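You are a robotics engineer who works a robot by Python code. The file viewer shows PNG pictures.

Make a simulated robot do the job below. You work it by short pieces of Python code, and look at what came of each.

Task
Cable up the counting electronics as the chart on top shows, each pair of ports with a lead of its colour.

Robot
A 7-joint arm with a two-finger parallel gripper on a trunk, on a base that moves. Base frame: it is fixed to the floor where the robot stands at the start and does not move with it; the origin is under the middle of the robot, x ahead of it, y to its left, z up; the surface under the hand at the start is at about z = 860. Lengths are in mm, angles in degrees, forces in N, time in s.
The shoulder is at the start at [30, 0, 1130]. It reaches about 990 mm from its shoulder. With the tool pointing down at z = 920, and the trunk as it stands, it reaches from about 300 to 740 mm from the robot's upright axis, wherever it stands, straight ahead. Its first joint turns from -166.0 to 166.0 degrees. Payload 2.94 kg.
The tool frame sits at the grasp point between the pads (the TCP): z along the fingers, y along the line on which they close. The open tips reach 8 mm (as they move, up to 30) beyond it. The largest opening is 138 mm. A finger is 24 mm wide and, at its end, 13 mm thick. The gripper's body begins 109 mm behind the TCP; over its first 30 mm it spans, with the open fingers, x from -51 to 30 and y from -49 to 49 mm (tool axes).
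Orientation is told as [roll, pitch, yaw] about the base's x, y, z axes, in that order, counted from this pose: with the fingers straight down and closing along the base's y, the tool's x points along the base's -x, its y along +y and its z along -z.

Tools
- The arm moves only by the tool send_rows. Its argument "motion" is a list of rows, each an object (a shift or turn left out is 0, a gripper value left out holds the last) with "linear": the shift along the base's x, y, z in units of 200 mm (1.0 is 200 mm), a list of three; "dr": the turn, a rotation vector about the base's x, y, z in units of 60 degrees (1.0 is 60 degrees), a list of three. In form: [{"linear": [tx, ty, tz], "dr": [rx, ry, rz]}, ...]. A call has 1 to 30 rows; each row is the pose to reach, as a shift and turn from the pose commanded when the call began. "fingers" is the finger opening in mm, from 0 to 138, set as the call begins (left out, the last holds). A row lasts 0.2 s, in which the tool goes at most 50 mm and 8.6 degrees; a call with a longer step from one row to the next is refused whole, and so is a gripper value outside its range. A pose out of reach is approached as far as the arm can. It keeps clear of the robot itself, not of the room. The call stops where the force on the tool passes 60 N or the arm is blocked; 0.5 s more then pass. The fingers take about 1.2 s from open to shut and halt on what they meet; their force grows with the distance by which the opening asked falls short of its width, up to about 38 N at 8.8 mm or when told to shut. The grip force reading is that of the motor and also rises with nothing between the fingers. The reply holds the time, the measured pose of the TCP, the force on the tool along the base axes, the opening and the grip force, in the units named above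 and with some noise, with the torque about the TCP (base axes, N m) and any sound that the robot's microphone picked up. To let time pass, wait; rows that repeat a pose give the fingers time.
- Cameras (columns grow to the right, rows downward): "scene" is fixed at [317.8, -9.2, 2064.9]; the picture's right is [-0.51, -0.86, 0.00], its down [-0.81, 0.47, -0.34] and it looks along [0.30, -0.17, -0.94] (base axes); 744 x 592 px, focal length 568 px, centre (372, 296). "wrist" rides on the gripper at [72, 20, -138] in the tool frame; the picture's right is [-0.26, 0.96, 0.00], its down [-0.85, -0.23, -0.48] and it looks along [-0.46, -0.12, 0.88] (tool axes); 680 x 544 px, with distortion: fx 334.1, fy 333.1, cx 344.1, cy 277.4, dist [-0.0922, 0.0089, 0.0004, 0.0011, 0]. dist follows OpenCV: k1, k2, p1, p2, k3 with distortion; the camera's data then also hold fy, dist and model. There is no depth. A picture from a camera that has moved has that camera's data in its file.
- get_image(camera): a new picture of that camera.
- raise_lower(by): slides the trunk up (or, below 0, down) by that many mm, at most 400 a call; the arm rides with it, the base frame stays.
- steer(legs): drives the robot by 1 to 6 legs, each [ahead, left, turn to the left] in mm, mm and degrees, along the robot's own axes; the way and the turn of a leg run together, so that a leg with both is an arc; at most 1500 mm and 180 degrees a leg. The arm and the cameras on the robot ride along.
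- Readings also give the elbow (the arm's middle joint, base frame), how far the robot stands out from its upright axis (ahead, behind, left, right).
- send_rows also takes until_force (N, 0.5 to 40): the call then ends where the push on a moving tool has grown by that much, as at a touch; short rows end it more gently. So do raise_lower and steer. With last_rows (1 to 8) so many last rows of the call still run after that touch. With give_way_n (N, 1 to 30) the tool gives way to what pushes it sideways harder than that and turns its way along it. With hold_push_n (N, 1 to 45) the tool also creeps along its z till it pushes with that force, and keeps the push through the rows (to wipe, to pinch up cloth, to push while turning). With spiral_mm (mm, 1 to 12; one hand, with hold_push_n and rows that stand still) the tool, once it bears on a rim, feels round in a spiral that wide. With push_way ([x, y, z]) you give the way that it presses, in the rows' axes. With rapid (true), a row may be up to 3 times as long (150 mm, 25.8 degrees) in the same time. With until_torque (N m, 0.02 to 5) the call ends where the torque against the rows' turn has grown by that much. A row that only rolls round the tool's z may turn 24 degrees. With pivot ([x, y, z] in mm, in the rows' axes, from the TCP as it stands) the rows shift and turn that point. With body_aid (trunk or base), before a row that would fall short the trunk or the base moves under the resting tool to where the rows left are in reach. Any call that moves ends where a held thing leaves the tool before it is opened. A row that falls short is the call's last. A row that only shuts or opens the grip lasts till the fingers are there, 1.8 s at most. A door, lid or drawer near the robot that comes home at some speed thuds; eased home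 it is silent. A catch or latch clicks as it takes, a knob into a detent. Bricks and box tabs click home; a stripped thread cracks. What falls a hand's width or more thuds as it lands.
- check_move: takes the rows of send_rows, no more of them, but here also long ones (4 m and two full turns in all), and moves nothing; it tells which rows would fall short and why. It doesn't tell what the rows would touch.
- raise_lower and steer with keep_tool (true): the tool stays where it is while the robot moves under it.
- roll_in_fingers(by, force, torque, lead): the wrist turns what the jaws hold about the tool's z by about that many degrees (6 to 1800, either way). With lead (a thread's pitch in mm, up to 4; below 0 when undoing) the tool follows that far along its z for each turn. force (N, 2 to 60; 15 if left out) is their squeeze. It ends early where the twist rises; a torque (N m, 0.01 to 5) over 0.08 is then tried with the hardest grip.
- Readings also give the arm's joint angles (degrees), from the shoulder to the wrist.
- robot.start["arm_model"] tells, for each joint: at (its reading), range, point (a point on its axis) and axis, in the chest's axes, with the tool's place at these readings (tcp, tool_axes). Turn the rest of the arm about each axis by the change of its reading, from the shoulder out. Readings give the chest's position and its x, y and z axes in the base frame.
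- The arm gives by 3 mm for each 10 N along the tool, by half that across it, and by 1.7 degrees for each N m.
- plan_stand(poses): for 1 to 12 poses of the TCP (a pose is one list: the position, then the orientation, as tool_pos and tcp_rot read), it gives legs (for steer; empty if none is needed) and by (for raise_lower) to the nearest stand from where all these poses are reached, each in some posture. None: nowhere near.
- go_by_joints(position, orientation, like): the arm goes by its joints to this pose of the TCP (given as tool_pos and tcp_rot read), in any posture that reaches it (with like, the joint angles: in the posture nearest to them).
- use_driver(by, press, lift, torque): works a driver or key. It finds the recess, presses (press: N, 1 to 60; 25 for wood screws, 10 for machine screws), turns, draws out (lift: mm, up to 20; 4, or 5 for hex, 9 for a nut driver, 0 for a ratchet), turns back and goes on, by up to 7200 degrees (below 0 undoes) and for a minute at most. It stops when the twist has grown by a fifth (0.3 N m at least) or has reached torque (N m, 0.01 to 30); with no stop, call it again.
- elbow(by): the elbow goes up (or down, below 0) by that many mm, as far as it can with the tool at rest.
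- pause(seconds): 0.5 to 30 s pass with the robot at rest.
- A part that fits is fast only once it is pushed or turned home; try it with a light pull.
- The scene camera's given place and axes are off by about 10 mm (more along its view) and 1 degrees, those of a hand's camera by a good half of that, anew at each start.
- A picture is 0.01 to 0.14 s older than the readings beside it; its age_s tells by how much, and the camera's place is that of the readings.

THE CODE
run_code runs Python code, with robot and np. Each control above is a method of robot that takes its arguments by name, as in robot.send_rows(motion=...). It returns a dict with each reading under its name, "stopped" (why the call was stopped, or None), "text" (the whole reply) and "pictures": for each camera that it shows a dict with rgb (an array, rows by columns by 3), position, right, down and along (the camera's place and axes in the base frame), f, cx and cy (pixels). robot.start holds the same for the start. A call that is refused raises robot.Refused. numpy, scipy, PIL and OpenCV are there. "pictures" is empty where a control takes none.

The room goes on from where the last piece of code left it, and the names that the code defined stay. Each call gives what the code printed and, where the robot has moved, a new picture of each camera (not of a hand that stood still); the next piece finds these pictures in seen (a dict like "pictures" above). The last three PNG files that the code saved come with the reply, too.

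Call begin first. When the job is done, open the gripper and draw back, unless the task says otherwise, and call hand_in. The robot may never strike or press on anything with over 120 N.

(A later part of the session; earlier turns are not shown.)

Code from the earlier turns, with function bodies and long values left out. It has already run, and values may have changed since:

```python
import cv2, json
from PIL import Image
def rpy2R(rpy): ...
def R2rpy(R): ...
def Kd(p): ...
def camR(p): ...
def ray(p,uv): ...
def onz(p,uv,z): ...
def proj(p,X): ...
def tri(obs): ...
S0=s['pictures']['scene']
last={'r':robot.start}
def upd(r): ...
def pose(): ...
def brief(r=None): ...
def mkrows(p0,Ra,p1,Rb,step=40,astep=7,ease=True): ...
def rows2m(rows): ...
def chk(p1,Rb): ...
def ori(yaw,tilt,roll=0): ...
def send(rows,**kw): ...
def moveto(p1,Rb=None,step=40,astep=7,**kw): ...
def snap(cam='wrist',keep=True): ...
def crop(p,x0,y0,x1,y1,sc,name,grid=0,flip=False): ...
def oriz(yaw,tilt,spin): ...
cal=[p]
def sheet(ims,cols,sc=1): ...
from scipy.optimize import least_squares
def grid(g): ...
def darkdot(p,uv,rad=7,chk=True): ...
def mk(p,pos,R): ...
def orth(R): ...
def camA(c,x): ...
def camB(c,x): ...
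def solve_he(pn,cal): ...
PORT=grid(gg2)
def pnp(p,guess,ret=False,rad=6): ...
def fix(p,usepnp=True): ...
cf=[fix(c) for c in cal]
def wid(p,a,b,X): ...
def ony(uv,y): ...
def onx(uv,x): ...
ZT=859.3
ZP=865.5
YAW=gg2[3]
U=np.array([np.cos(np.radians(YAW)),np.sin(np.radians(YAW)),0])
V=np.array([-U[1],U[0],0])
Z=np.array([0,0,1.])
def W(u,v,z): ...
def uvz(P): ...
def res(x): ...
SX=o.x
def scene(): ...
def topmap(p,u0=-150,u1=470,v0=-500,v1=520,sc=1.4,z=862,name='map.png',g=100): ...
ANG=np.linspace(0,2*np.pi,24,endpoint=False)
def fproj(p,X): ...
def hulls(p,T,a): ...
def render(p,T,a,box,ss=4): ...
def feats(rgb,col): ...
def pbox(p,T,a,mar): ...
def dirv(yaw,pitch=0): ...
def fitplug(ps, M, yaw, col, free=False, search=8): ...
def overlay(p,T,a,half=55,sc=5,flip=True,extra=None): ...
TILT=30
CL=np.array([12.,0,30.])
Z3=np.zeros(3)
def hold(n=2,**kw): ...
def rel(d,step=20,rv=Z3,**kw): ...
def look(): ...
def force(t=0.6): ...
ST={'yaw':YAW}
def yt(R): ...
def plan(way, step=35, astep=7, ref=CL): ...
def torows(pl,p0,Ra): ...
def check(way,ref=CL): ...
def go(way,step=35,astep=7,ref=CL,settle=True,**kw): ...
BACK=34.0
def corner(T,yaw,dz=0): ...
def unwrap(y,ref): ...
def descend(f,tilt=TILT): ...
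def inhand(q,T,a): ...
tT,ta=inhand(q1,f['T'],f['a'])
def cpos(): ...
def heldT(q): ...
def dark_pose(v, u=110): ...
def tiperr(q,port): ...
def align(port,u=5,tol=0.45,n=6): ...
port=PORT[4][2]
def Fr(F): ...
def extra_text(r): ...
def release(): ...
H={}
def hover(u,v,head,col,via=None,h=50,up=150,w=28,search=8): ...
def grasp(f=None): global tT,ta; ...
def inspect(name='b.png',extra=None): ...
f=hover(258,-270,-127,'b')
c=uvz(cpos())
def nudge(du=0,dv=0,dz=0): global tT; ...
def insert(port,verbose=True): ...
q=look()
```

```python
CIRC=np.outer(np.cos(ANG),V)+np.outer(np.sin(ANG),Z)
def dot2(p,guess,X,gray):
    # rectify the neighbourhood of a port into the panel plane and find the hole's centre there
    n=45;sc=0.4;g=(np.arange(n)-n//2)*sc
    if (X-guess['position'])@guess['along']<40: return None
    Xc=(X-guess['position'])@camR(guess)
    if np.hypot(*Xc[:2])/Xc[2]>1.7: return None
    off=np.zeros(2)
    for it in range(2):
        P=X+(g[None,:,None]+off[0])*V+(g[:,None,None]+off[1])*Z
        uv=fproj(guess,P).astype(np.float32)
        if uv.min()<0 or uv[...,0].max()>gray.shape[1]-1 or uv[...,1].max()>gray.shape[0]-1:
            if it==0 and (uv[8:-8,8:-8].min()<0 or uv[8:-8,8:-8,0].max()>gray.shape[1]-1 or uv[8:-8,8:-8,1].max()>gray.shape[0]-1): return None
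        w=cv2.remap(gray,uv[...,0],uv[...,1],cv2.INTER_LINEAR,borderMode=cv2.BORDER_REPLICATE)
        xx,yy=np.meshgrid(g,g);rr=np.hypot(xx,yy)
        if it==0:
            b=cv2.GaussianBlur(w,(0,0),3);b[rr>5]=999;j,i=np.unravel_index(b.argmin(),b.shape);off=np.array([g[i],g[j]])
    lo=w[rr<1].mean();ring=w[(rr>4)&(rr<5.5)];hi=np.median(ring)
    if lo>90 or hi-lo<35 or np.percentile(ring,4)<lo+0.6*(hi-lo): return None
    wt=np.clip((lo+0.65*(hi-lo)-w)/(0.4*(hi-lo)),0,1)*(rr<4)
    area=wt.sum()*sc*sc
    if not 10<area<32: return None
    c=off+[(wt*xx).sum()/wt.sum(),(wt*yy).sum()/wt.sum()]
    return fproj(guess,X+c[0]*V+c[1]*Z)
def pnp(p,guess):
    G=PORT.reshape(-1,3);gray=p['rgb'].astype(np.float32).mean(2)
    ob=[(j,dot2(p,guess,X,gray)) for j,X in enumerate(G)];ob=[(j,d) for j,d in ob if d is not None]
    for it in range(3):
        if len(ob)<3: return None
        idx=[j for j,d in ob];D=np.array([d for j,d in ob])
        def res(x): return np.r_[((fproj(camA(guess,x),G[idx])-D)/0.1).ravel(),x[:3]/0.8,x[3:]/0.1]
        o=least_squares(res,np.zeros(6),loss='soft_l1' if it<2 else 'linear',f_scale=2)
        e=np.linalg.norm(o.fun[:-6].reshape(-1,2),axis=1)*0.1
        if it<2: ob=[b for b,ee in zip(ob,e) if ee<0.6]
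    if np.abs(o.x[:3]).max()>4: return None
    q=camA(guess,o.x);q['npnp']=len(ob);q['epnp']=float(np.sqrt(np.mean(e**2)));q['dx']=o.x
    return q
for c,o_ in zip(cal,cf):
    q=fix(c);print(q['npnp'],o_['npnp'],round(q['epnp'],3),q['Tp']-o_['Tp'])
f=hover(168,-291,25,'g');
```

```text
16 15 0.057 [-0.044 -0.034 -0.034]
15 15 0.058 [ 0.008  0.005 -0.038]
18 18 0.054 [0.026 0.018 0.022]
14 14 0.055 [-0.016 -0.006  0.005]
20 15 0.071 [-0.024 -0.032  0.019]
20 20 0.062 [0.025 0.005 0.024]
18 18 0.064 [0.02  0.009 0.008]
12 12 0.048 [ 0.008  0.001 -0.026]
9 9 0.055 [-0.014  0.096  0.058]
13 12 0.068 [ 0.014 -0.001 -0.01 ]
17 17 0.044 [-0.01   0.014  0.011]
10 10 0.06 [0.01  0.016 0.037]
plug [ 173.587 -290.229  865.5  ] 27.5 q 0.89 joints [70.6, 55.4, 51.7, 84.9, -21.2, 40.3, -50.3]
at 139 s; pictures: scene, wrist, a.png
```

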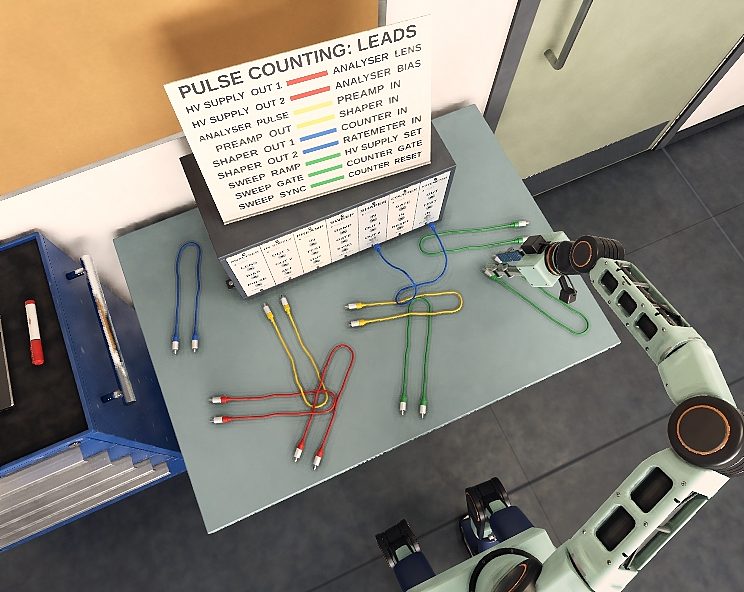

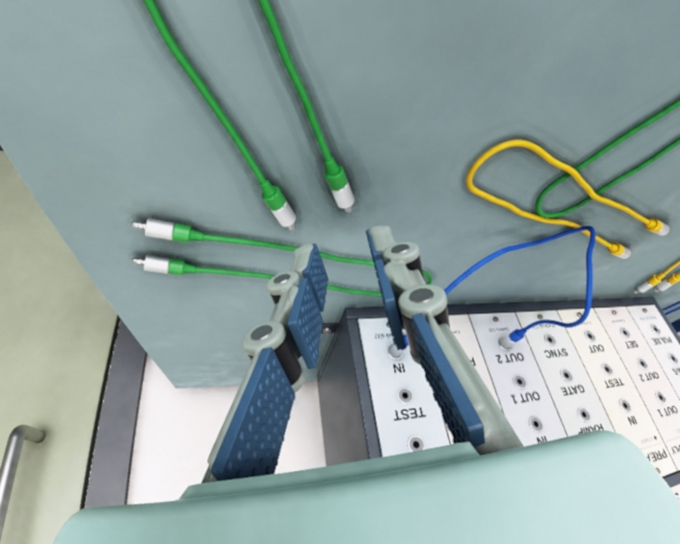

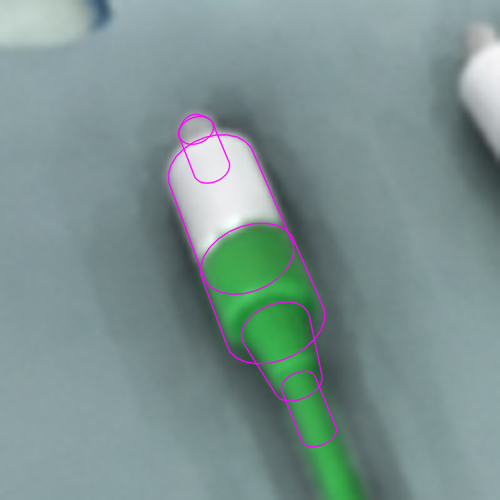

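```python
grasp()
c=uvz(cpos())
go([(W(c[0],c[1],ZT+120),ST['yaw'],TILT),(W(150,-120,ZT+130),YAW+10,TILT),(W(135,0,ZT+110),YAW,TILT)],step=25,astep=6,settle=False)
go([(dark_pose(0,100),YAW,TILT)],ref=tT,step=20);q=inspect();brief();topmap(scene());
```

```text
touch corner err [0.467 0.093 0.824] [-0.6, 0.1, 0.2]
width 11.9 37.3 [0.0, -0.8, 0.6]
in hand [-19.721   0.234  42.102] [-0.866  0.004  0.5  ]
t 149.9 pos [661.0, -214.1, 953.3] rot [0.1, -30.2, -6.1] F [1.4, 0.8, -0.6] T [0.02, 0.0, 0.01] w 11.9 gf 37.5 
   q [12.0, 30.4, 14.5, 108.2, -28.4, 13.5, 24.4] el [264.6, -200.0, 1423.6] stopped: None
at 150 s; pictures: scene, wrist, a.png, b.png, map.png
```

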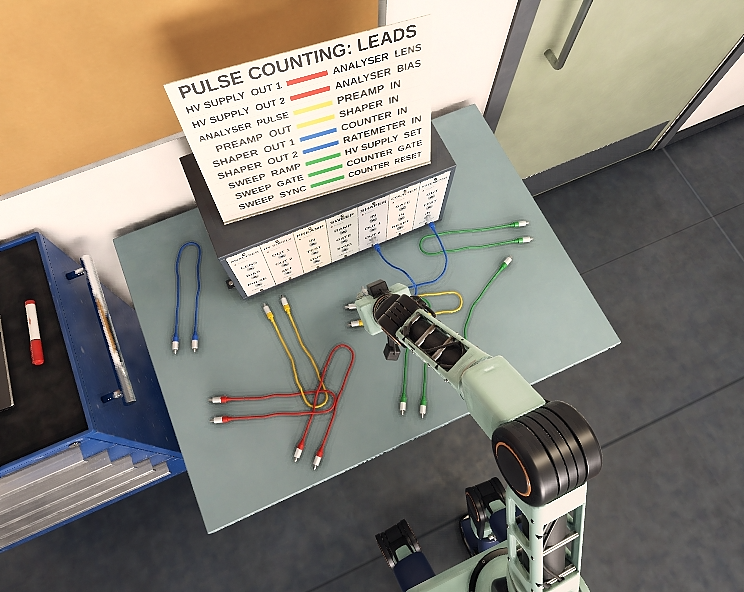

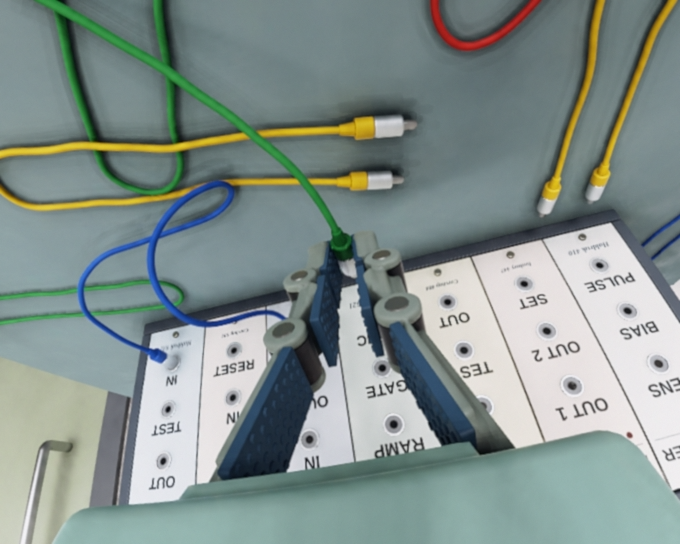

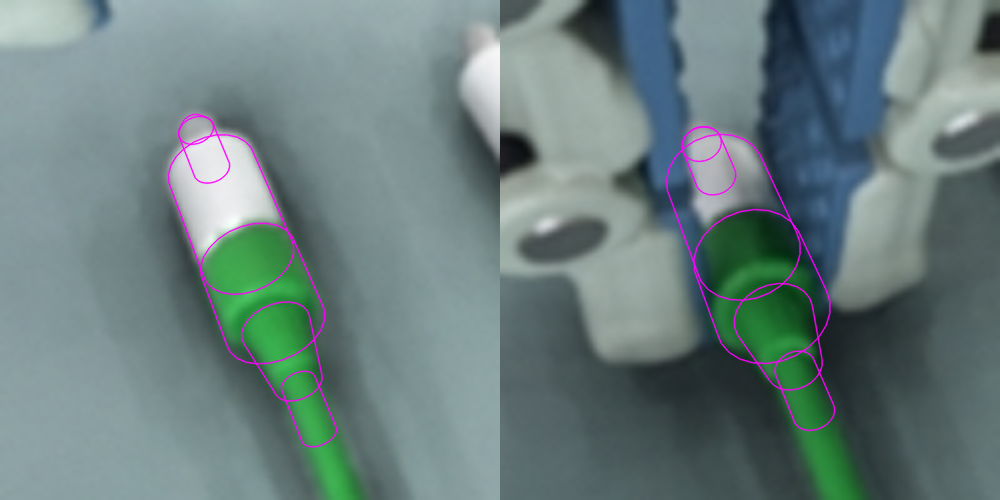

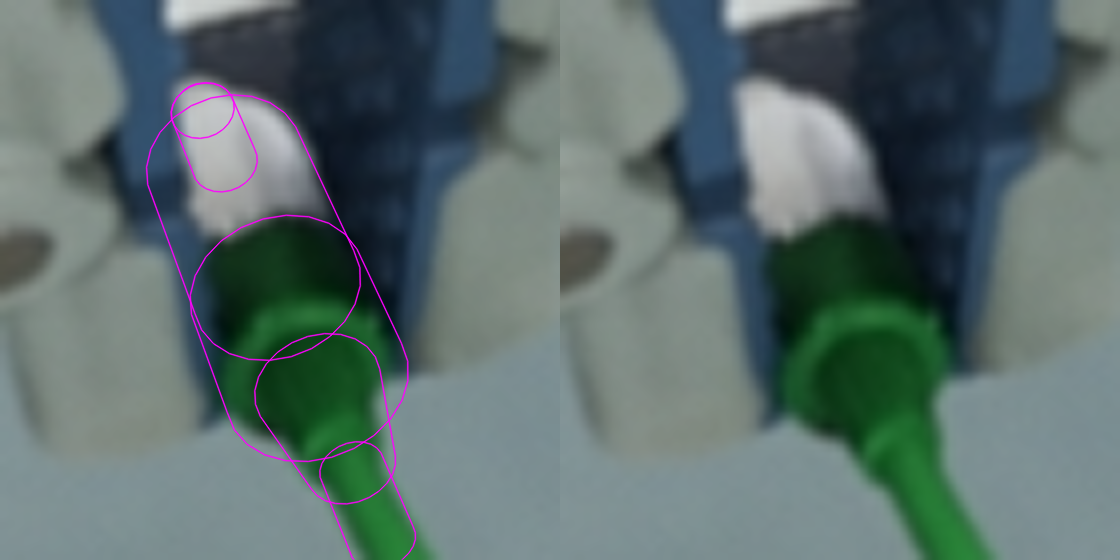

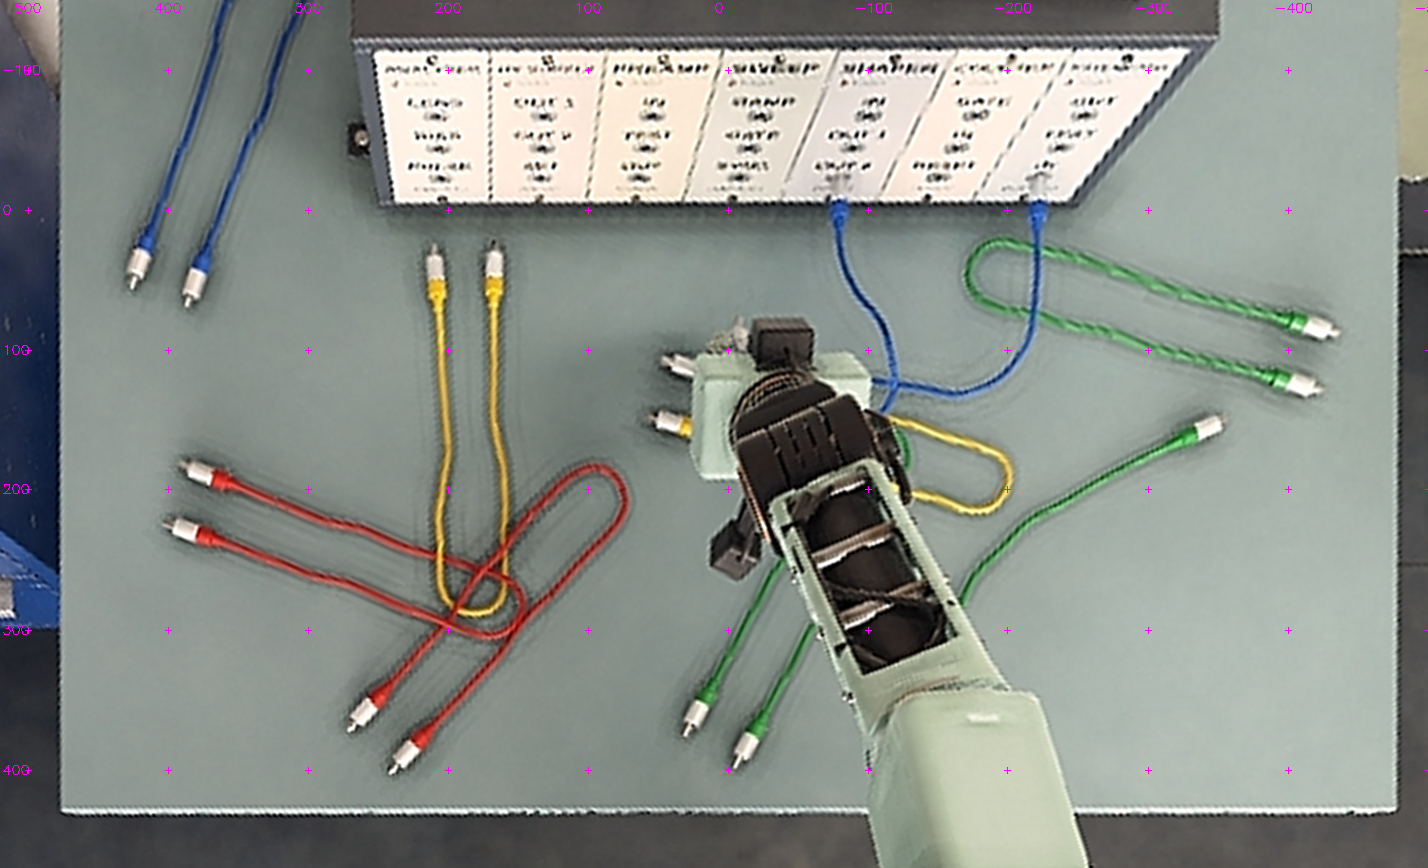

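```python
q=insert(PORT[3][2])
go([(W(130,0,ZT+200),YAW,TILT),(W(260,-60,ZT+220),YAW,10)]);brief()
q=look();topmap(q,name='b.png');
```

```text
align [ 7.736 -0.133  0.742] [-0.101 -0.147] 13
  align [ 4.912  0.197 -0.188] [-0.089 -0.156] 13
   [ 3.   0.5 -0.5] [-0.1 -0.2] [ 0.1 -0.2  0.8] 11.9 []
   [ 0.3 -0.6 -0.3] [-0.2 -0.2] [ 0.6 -2.1  0.3] 11.9 []
   [-1.3 -0.6 -0.3] [-0.2 -0.3] [ 3.3 -1.  -0.3] 11.9 []
   [-3.1 -0.6 -0.3] [-0.3 -0.6] [ 4.7 -0.3  0.1] 11.9 []
   [-3.8 -0.6 -0.3] [-0.4 -0.7] [ 8.  -1.8  0.5] 11.9 []
   [-5.2 -0.5 -0.5] [-0.6 -1.1] [10.2 -1.1  1.9] 11.9 []
   [-8.7 -0.5 -0.5] [-0.5 -1. ] [ 8.3 -1.3  0.1] 11.9 ['heard: snap']
   [-9.1 -0.5 -0.5] [-0.5 -1. ] [10.1 -1.5  1.3] 11.9 []
   [-9.1 -0.5 -0.5] [-0.4 -0.3] [-0.9 -1.4 -0.7] 11.9 []
   [-9.1 -0.5 -0.4] [-0.4 -0.1] [-4.  -0.6 -1.3] 11.9 []
pull test True depth -9.1 -9.1
t 166.2 pos [539.0, -264.5, 1111.1] rot [-0.1, -9.7, -6.2] F [-0.1, -0.1, -0.3] T [0.01, -0.02, -0.03] w 25.7 gf 0.0 
   q [33.9, 13.8, 30.1, 99.1, -7.1, 59.3, -2.1] el [158.2, -206.0, 1470.6] stopped: None
at 166 s; pictures: scene, wrist, a.png, b.png
```

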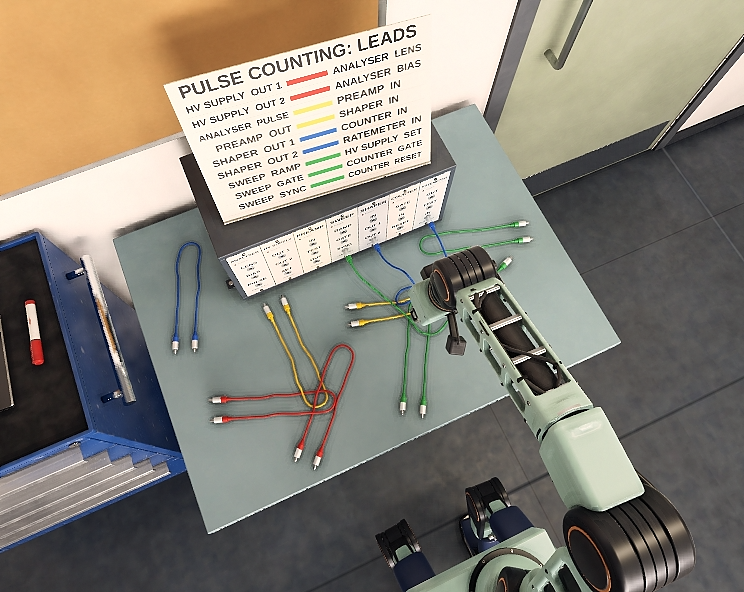

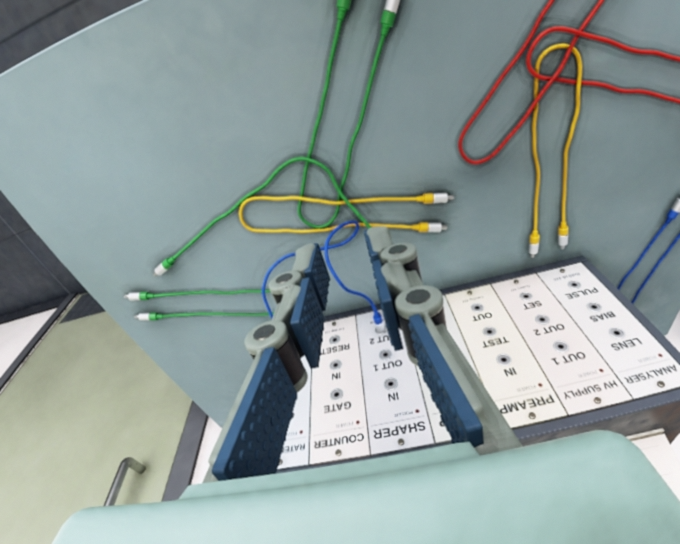

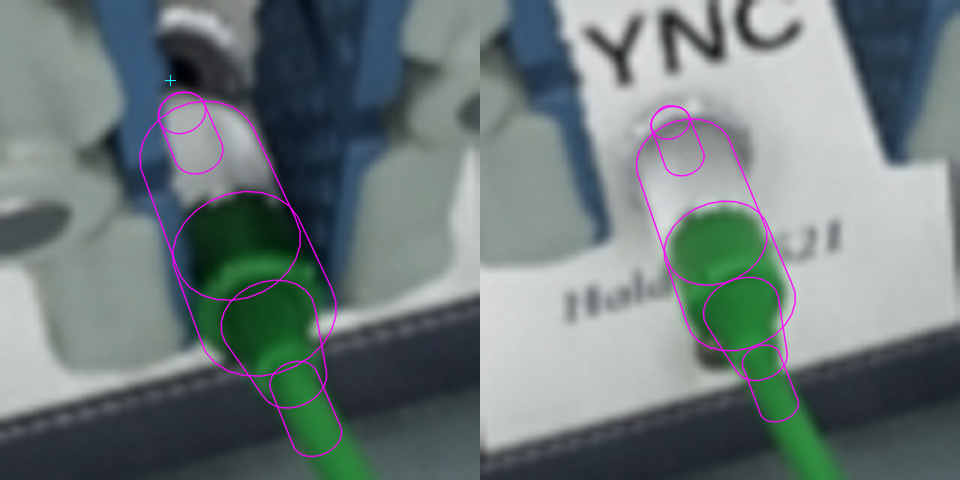

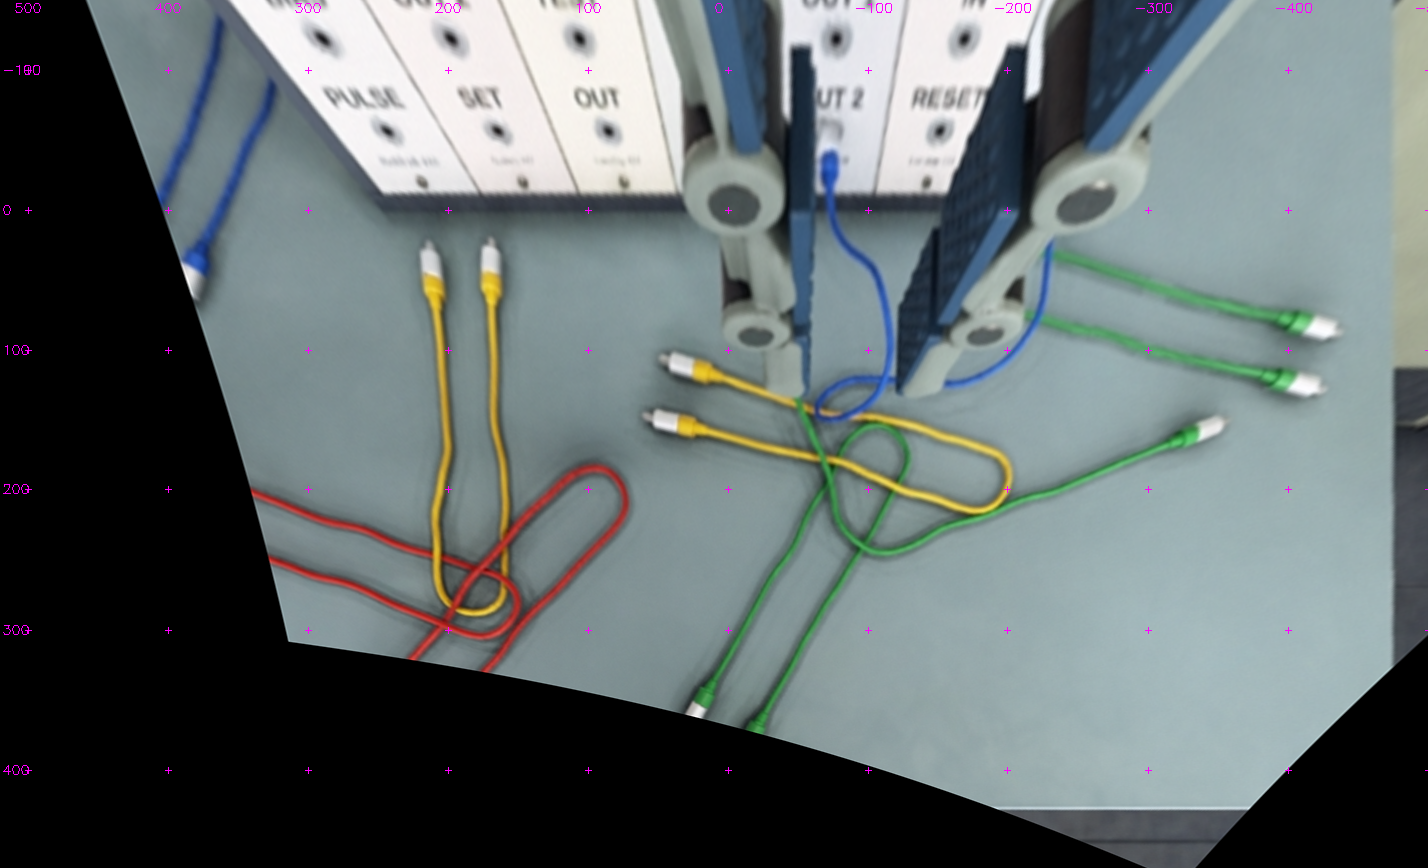

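```python
f=hover(160,-335,-67,'g');assert f['q']>0.6
grasp()
c=uvz(cpos())
go([(W(c[0],c[1],ZT+110),ST['yaw'],TILT),(W(150,-230,ZT+120),YAW-25,TILT),(W(135,-136,ZT+110),YAW,TILT)],step=25,astep=6,settle=False)
go([(dark_pose(-136,125),YAW,TILT)],ref=tT,step=20);q=inspect();brief()
```

```text
plug [ 162.516 -328.293  865.5  ] -69.1 q 0.82 joints [18.9, 42.7, -3.1, 87.0, -36.3, 33.9, 73.9]
touch corner err [-0.935  0.329  1.027] [0.9, -1.6, 0.8]
width 11.7 37.8 [0.1, 0.1, -0.3]
in hand [-20.556   0.978  42.779] [-0.865  0.001  0.502]
t 179.7 pos [619.5, -347.7, 971.3] rot [-0.1, -29.9, -6.6] F [0.0, 0.7, -0.5] T [0.04, 0.0, 0.02] w 11.7 gf 37.3 
   q [44.7, 31.7, 34.3, 108.5, -28.6, 17.2, 6.7] el [210.9, -298.0, 1423.8] stopped: None
at 180 s; pictures: scene, wrist, a.png, b.png
```

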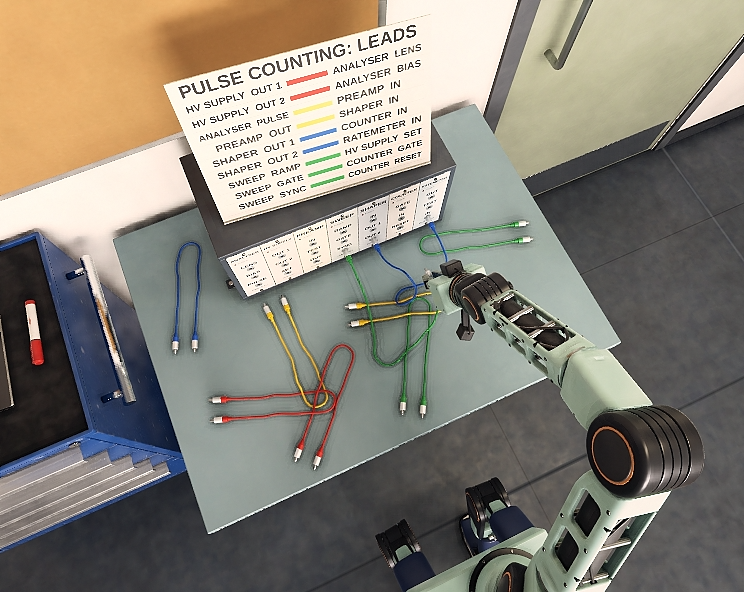

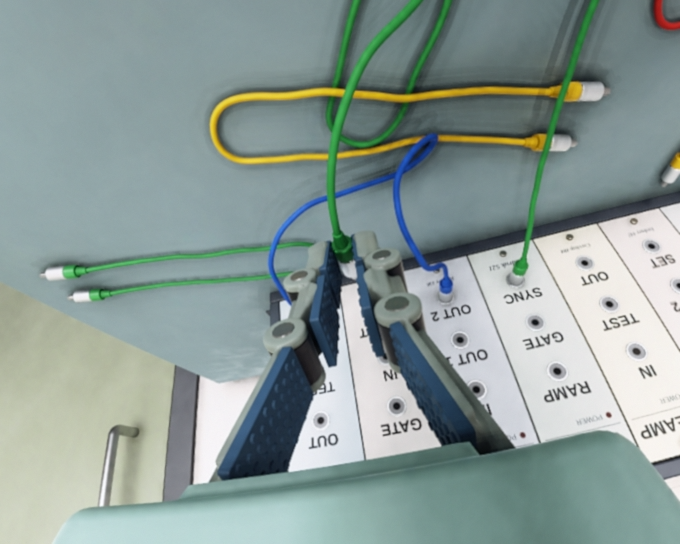

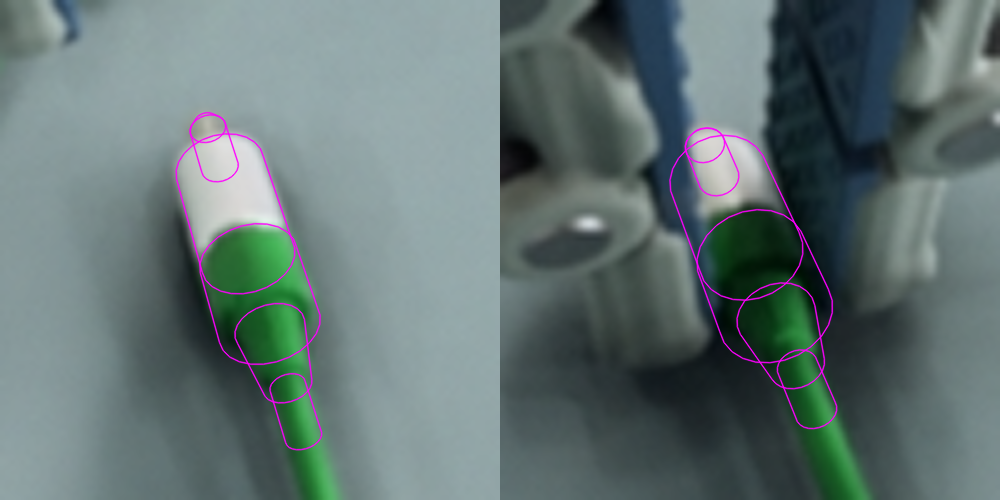

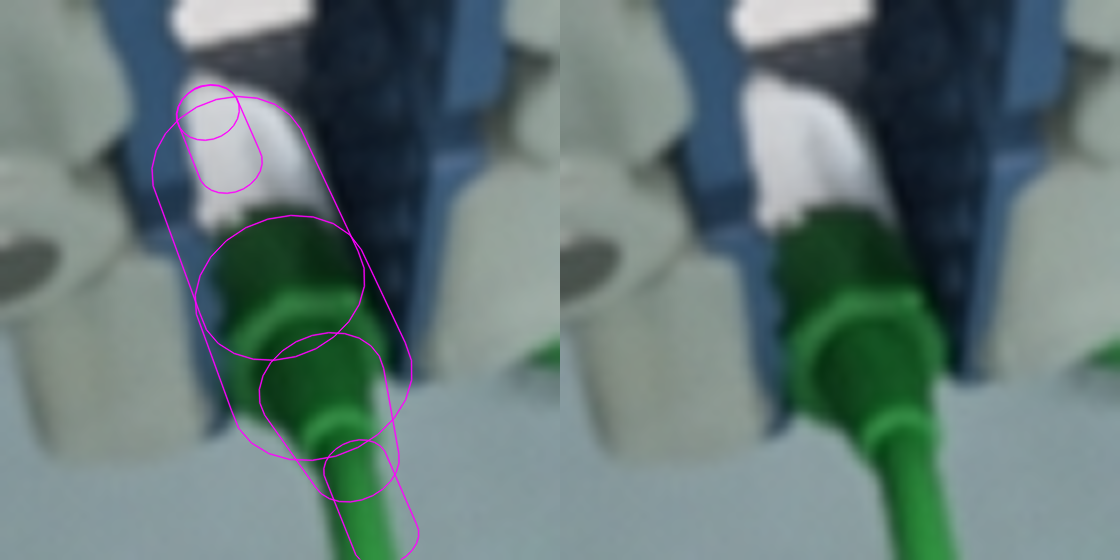

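```python
nudge(dz=0.6)
go([(W(60,-136,PORT[5][2][2]+15),YAW,TILT)],ref=tT,step=20,settle=False)
q=insert(PORT[5][2])
go([(W(130,-136,ZT+200),YAW,TILT),(W(300,60,ZT+260),YAW,10)]);brief()
q=look();topmap(q,name='b.png');
```

```text
align [ 7.809 -0.585  0.684] [0.471 0.023] 6
  align [ 4.462  0.205 -0.123] [0.292 0.01 ] 6
   [ 1.8 -0.4  0.2] [0.2 0.2] [-0.6  0.4 -0.1] 11.7 []
   [ 0.1 -0.3  0.2] [ 0.1 -0.1] [ 2.9 -1.2  0.7] 11.7 []
   [-0.9 -0.4  0.2] [ 0.1 -0.1] [ 4.  -1.   1.9] 11.7 []
   [-2.2 -0.3 -0.3] [ 0.1 -0.4] [ 6.7 -0.1  1.5] 11.6 []
   [-3.2 -0.3 -0.3] [ 0.  -0.5] [ 9.  -0.2  1.3] 11.6 []
   [-6.9 -0.3 -0.4] [ 0.1 -0.5] [ 7.8 -0.1  1. ] 11.6 ['heard: snap']
   [-7.8 -0.3 -0.4] [ 0.1 -0.5] [ 8.7 -0.8  1.3] 11.6 []
   [-7.8 -0.3 -0.3] [0.1 0.1] [-1.3 -1.2 -0.1] 11.6 []
   [-7.7 -0.3 -0.3] [0.1 0.3] [-4.9 -0.5 -0.4] 11.6 []
pull test True depth -7.8 -7.7
t 196.7 pos [511.5, -140.1, 1150.2] rot [0.0, -9.9, -6.3] F [-0.2, 0.1, -1.6] T [0.02, 0.02, 0.01] w 25.4 gf 0.1 
   q [40.5, 6.6, 52.3, 102.6, -7.9, 63.8, 14.1] el [122.2, -169.8, 1484.7] stopped: None
at 197 s; pictures: scene, wrist, a.png, b.png
```

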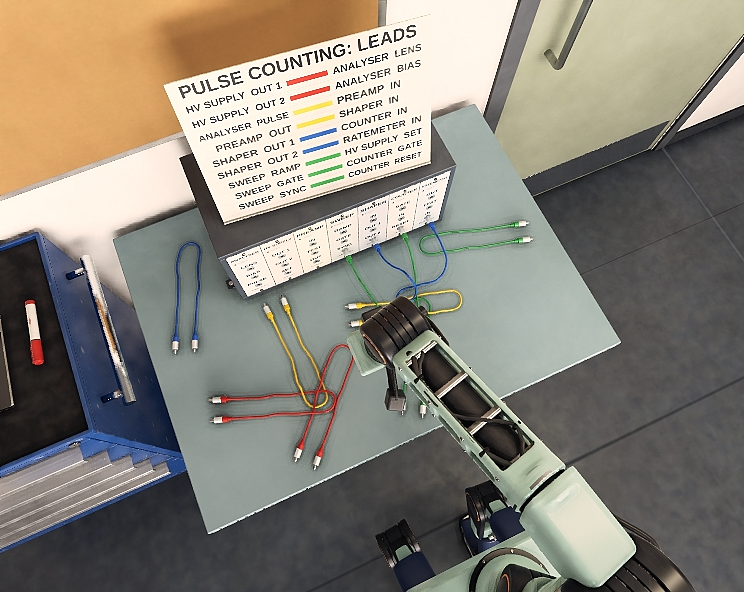

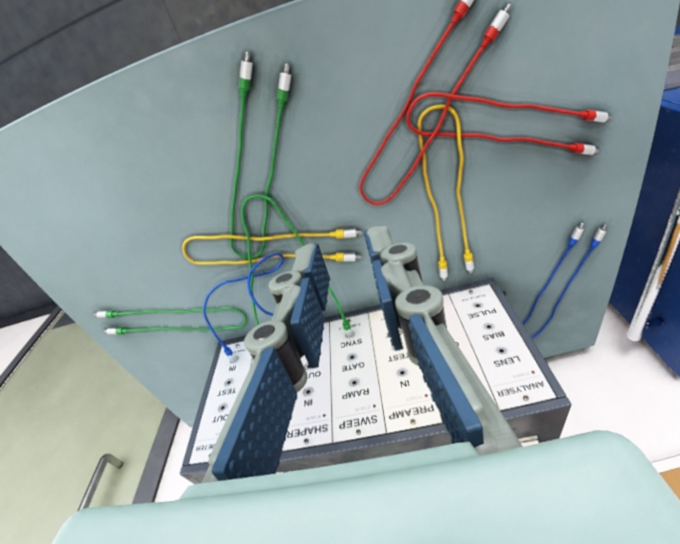

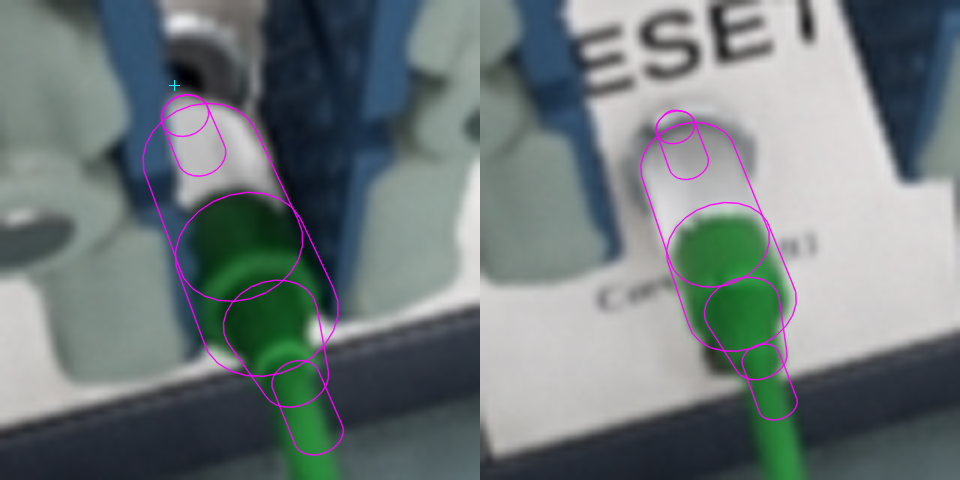

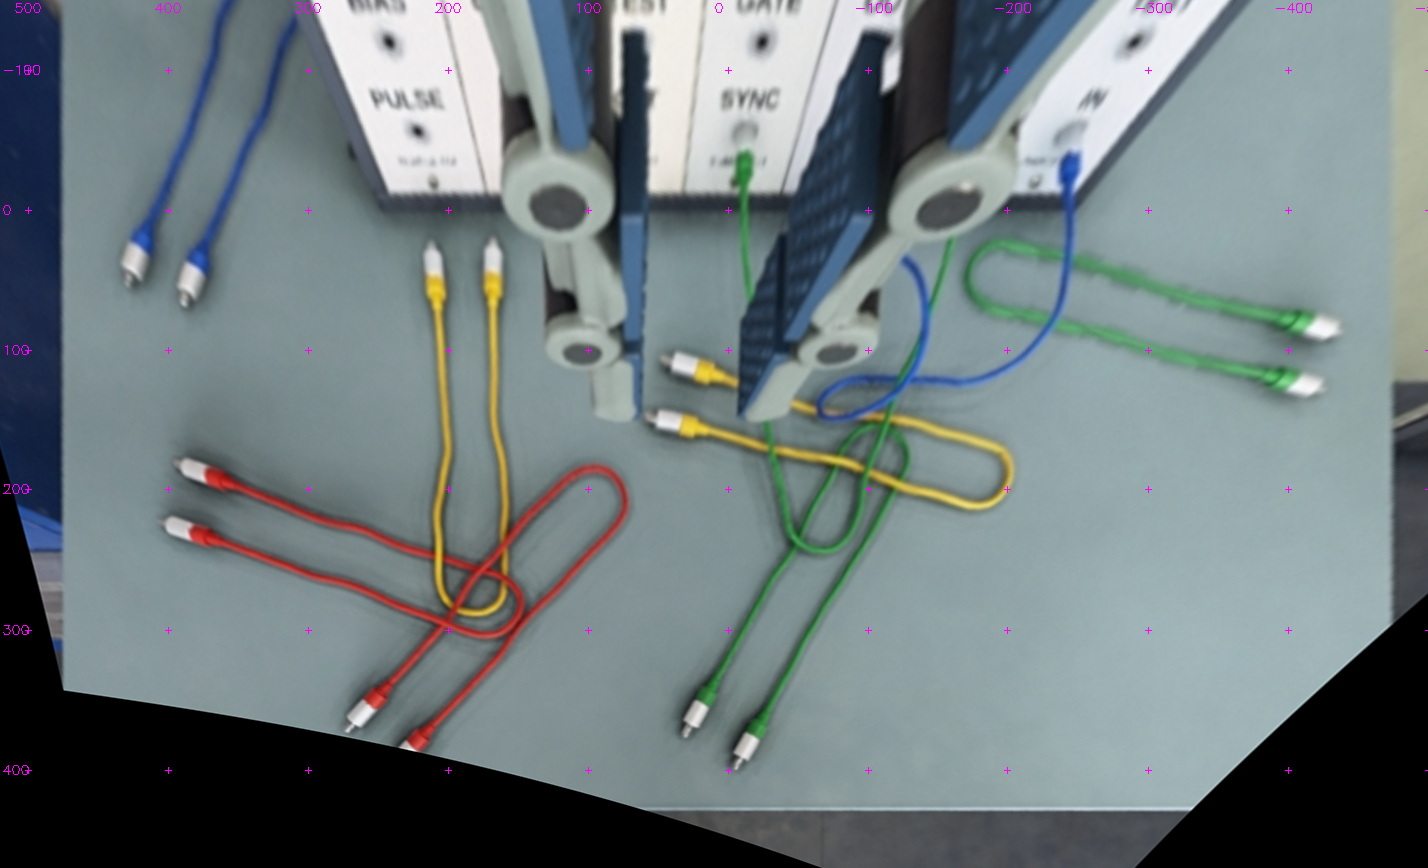

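```python
print('chart',tri([(camA(S0,SX),(222.5,223)),(camA(S0,SX),(222.5,223))]) if 0 else uvz(onz(camA(S0,SX),[(222.5,223)],1088)[0]),uvz(onz(camA(S0,SX),[(430,162)],1088)[0]))
M=W(45,379,ZP);hp=163;yw=YAW+hp-180
cr=lambda M,hp,dz: np.r_[(M+dirv(YAW+hp)*3)[:2],ZT+dz]
way=[(W(200,330,ZT+200),yw,TILT),(cr(M,hp,120),yw,TILT),(cr(M,hp,50),yw,TILT)]
print(check(way+[(cr(M,hp,0),yw,TILT)]))
carry=[(cr(M,hp,60),yw,TILT),(W(150,380,ZT+250),yw,40),(W(230,340,ZT+550),YAW-10,55),(W(290,0,ZT+550),YAW-45,45),(W(300,-370,ZT+550),YAW-90,35),(W(300,-370,ZT+480),YAW-90,30),(W(300,-200,ZT+280),YAW-90,30),(W(295,60,ZT+20),YAW-90,30)]
print(check(way+carry))
```

```text
chart [ -70.251  218.272 1088.   ] [ -32.381 -207.331 1088.   ]
every row is in reach
would fall short: row 18 (row 18: the arm is stretched; short by 19.0 mm and 2.0 degrees; another posture of the arm reaches the last pose; with body_aid the robot looks for a place from which the rows are in reach)
at 197 s; pictures: scene, wrist
```

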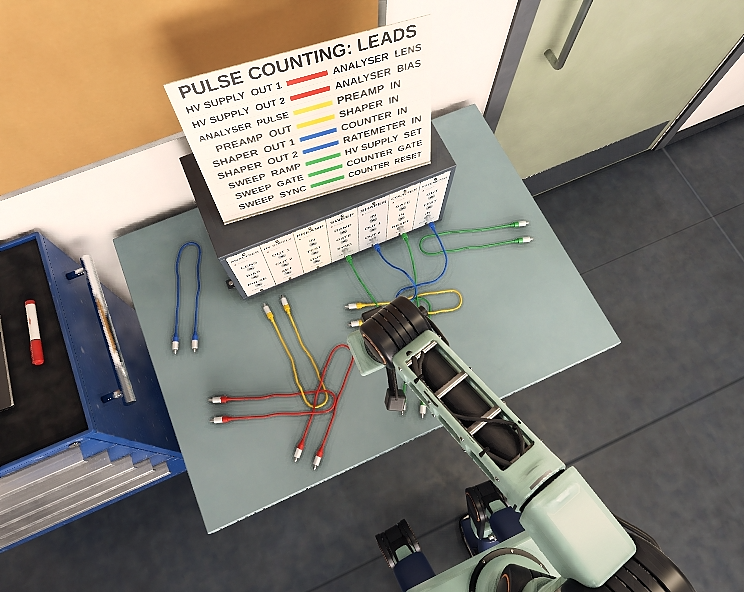

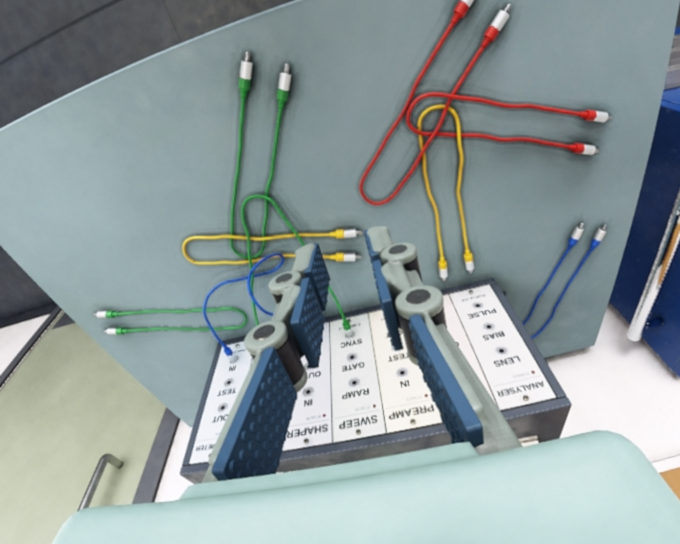

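```python
Sc=camA(S0,SX)
X,e=tri([(Sc,(85,257)),(q,(633,339))]);print(uvz(X),e)
print(uvz(onz(Sc,[(132,402)],X[2])[0]))
carry=[(cr(M,hp,60),yw,TILT),(W(150,380,ZT+250),yw,40),(W(230,340,ZT+550),YAW-10,62),(W(290,0,ZT+550),YAW-45,52),(W(300,-370,ZT+550),YAW-90,50),(W(300,-370,ZT+480),YAW-90,45),(W(300,-200,ZT+280),YAW-90,30),(W(295,60,ZT+20),YAW-90,30)]
print(check(way+carry))
go(way,fingers=28);brief()
q=look();f=fitplug(q,M,YAW+hp,'b');print(uvz(f['M']),f['yaw']-YAW,f['q'],q['npnp'])
Image.fromarray(overlay(q,f['T'],f['a'],sc=6)).save('a.png')
```

```text
[-231.311  536.437  890.429] [array([ 0.5, -0.8]), array([ 0.8, -0.8])]
[129.265 531.611 890.429]
every row is in reach
t 200.7 pos [791.4, 157.3, 943.3] rot [0.0, -29.9, -23.4] F [0.3, 0.1, -0.7] T [0.0, -0.03, 0.02] w 28.1 gf 0.1 
   q [-29.3, 73.6, 31.4, 29.4, -58.6, 68.3, 69.1] el [379.2, 11.6, 1202.9] stopped: None
code16:27: RuntimeWarning: divide by zero encountered in divide
  if col=='b': c=(b-np.maximum(r,g))/mx;c=(c-0.12)/0.2*np.clip(((b-g)/(g-r+8)-0.7)/0.5,0,1)
[ 46.145 378.674 865.5  ] 160.46384047260517 0.6913250871176402 12
at 201 s; pictures: scene, wrist, a.png
```

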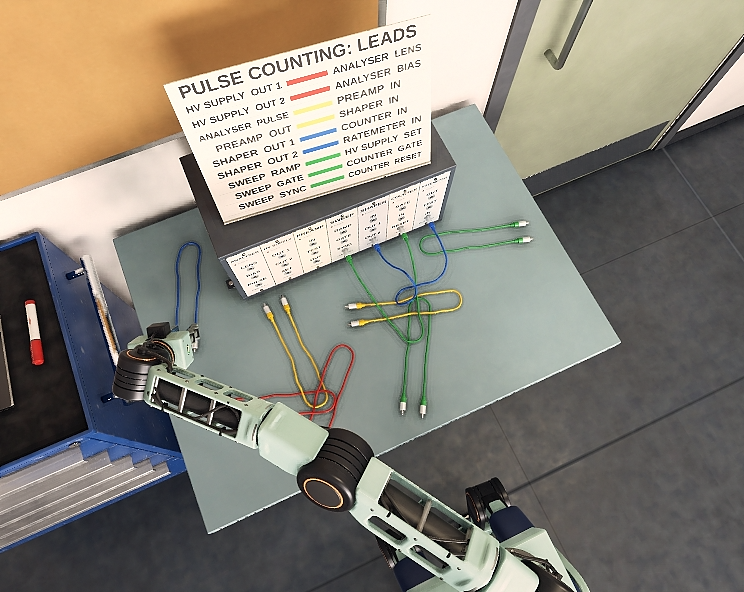

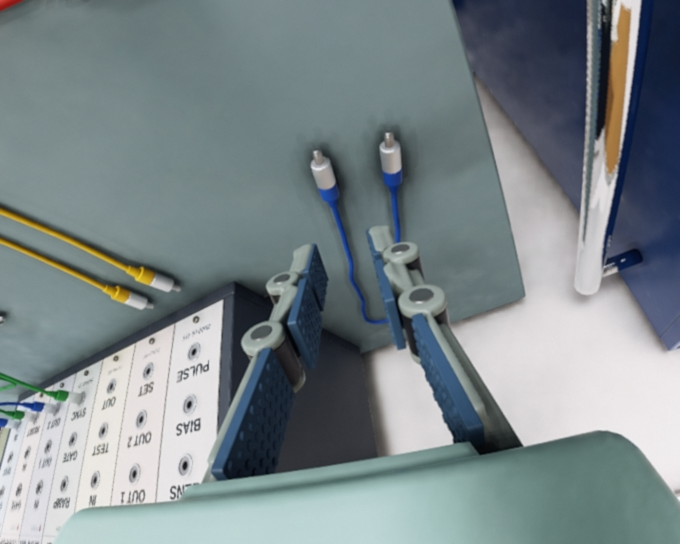

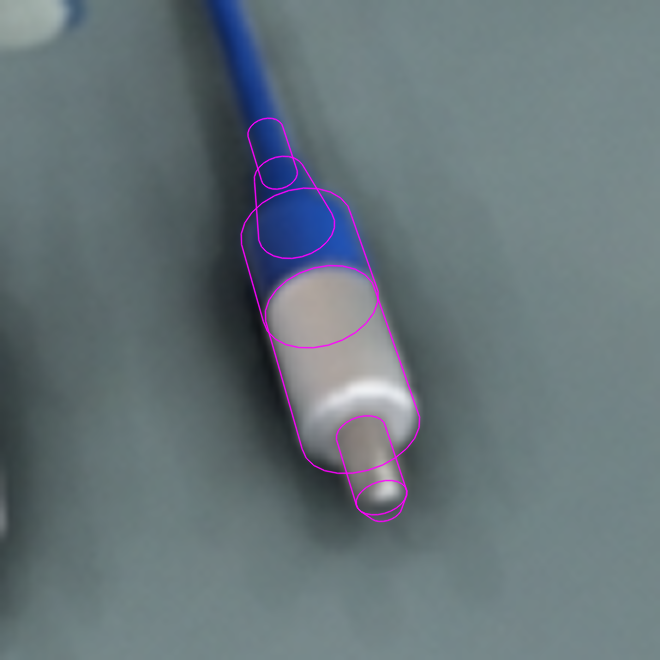

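```python
def feats(rgb,col):
    f=rgb.astype(np.float32);r,g,b=f[...,0],f[...,1],f[...,2];mx=f.max(2)+15
    if col=='y': c=(np.minimum(r,g)-b)/mx;c=(c-0.15)/0.25
    if col=='r': c=(r-np.maximum(g,b))/mx;c=(c-0.12)/0.3
    if col=='g': c=(g-np.maximum(r,b))/mx;c=(c-0.08)/0.2
    if col=='b': c=(b-np.maximum(r,g))/mx;c=np.clip((c-0.12)/0.2,0,1)*np.clip(((b-g)/np.maximum(g-r+8,4)-0.7)/0.5,0,1)
    c=np.clip(c,0,1)
    bg=np.median(f.min(2));m=np.clip((f.min(2)-bg-15)/35,0,1)*(1-c)
    return c,m
def revgrasp(f):
    y=f['yaw']-180;c=f['M']+f['a']*3
    descend(dict(T=c+dirv(y)*BACK,yaw=y));r=hold(3,fingers=0);print('width',r['gripper_width'],r['grasp_force'])
    assert 10.5<r['gripper_width']<13
revgrasp(f)
yw=ST['yaw']
go([(cr(M,hp,60),yw,TILT),(W(100,380,ZT+250),yw,40),(W(150,375,ZT+420),yw,52),(W(200,360,ZT+550),YAW-10,65)],step=15,astep=4);brief();topmap(scene(),u0=-350);
```

```text
touch corner err [-0.065 -0.047  0.392] [-0.6, -1.1, 1.3]
width 11.9 37.8
t 215.4 pos [617.3, 154.9, 1432.9] rot [0.6, -65.0, -17.1] F [-0.2, -0.3, -0.5] T [-0.04, 0.05, 0.01] w 11.9 gf 37.7 
   q [-34.4, 20.8, 32.0, 63.2, -73.1, 78.6, 75.0] el [189.0, -54.9, 1463.3] stopped: None
at 216 s; pictures: scene, wrist, map.png
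```

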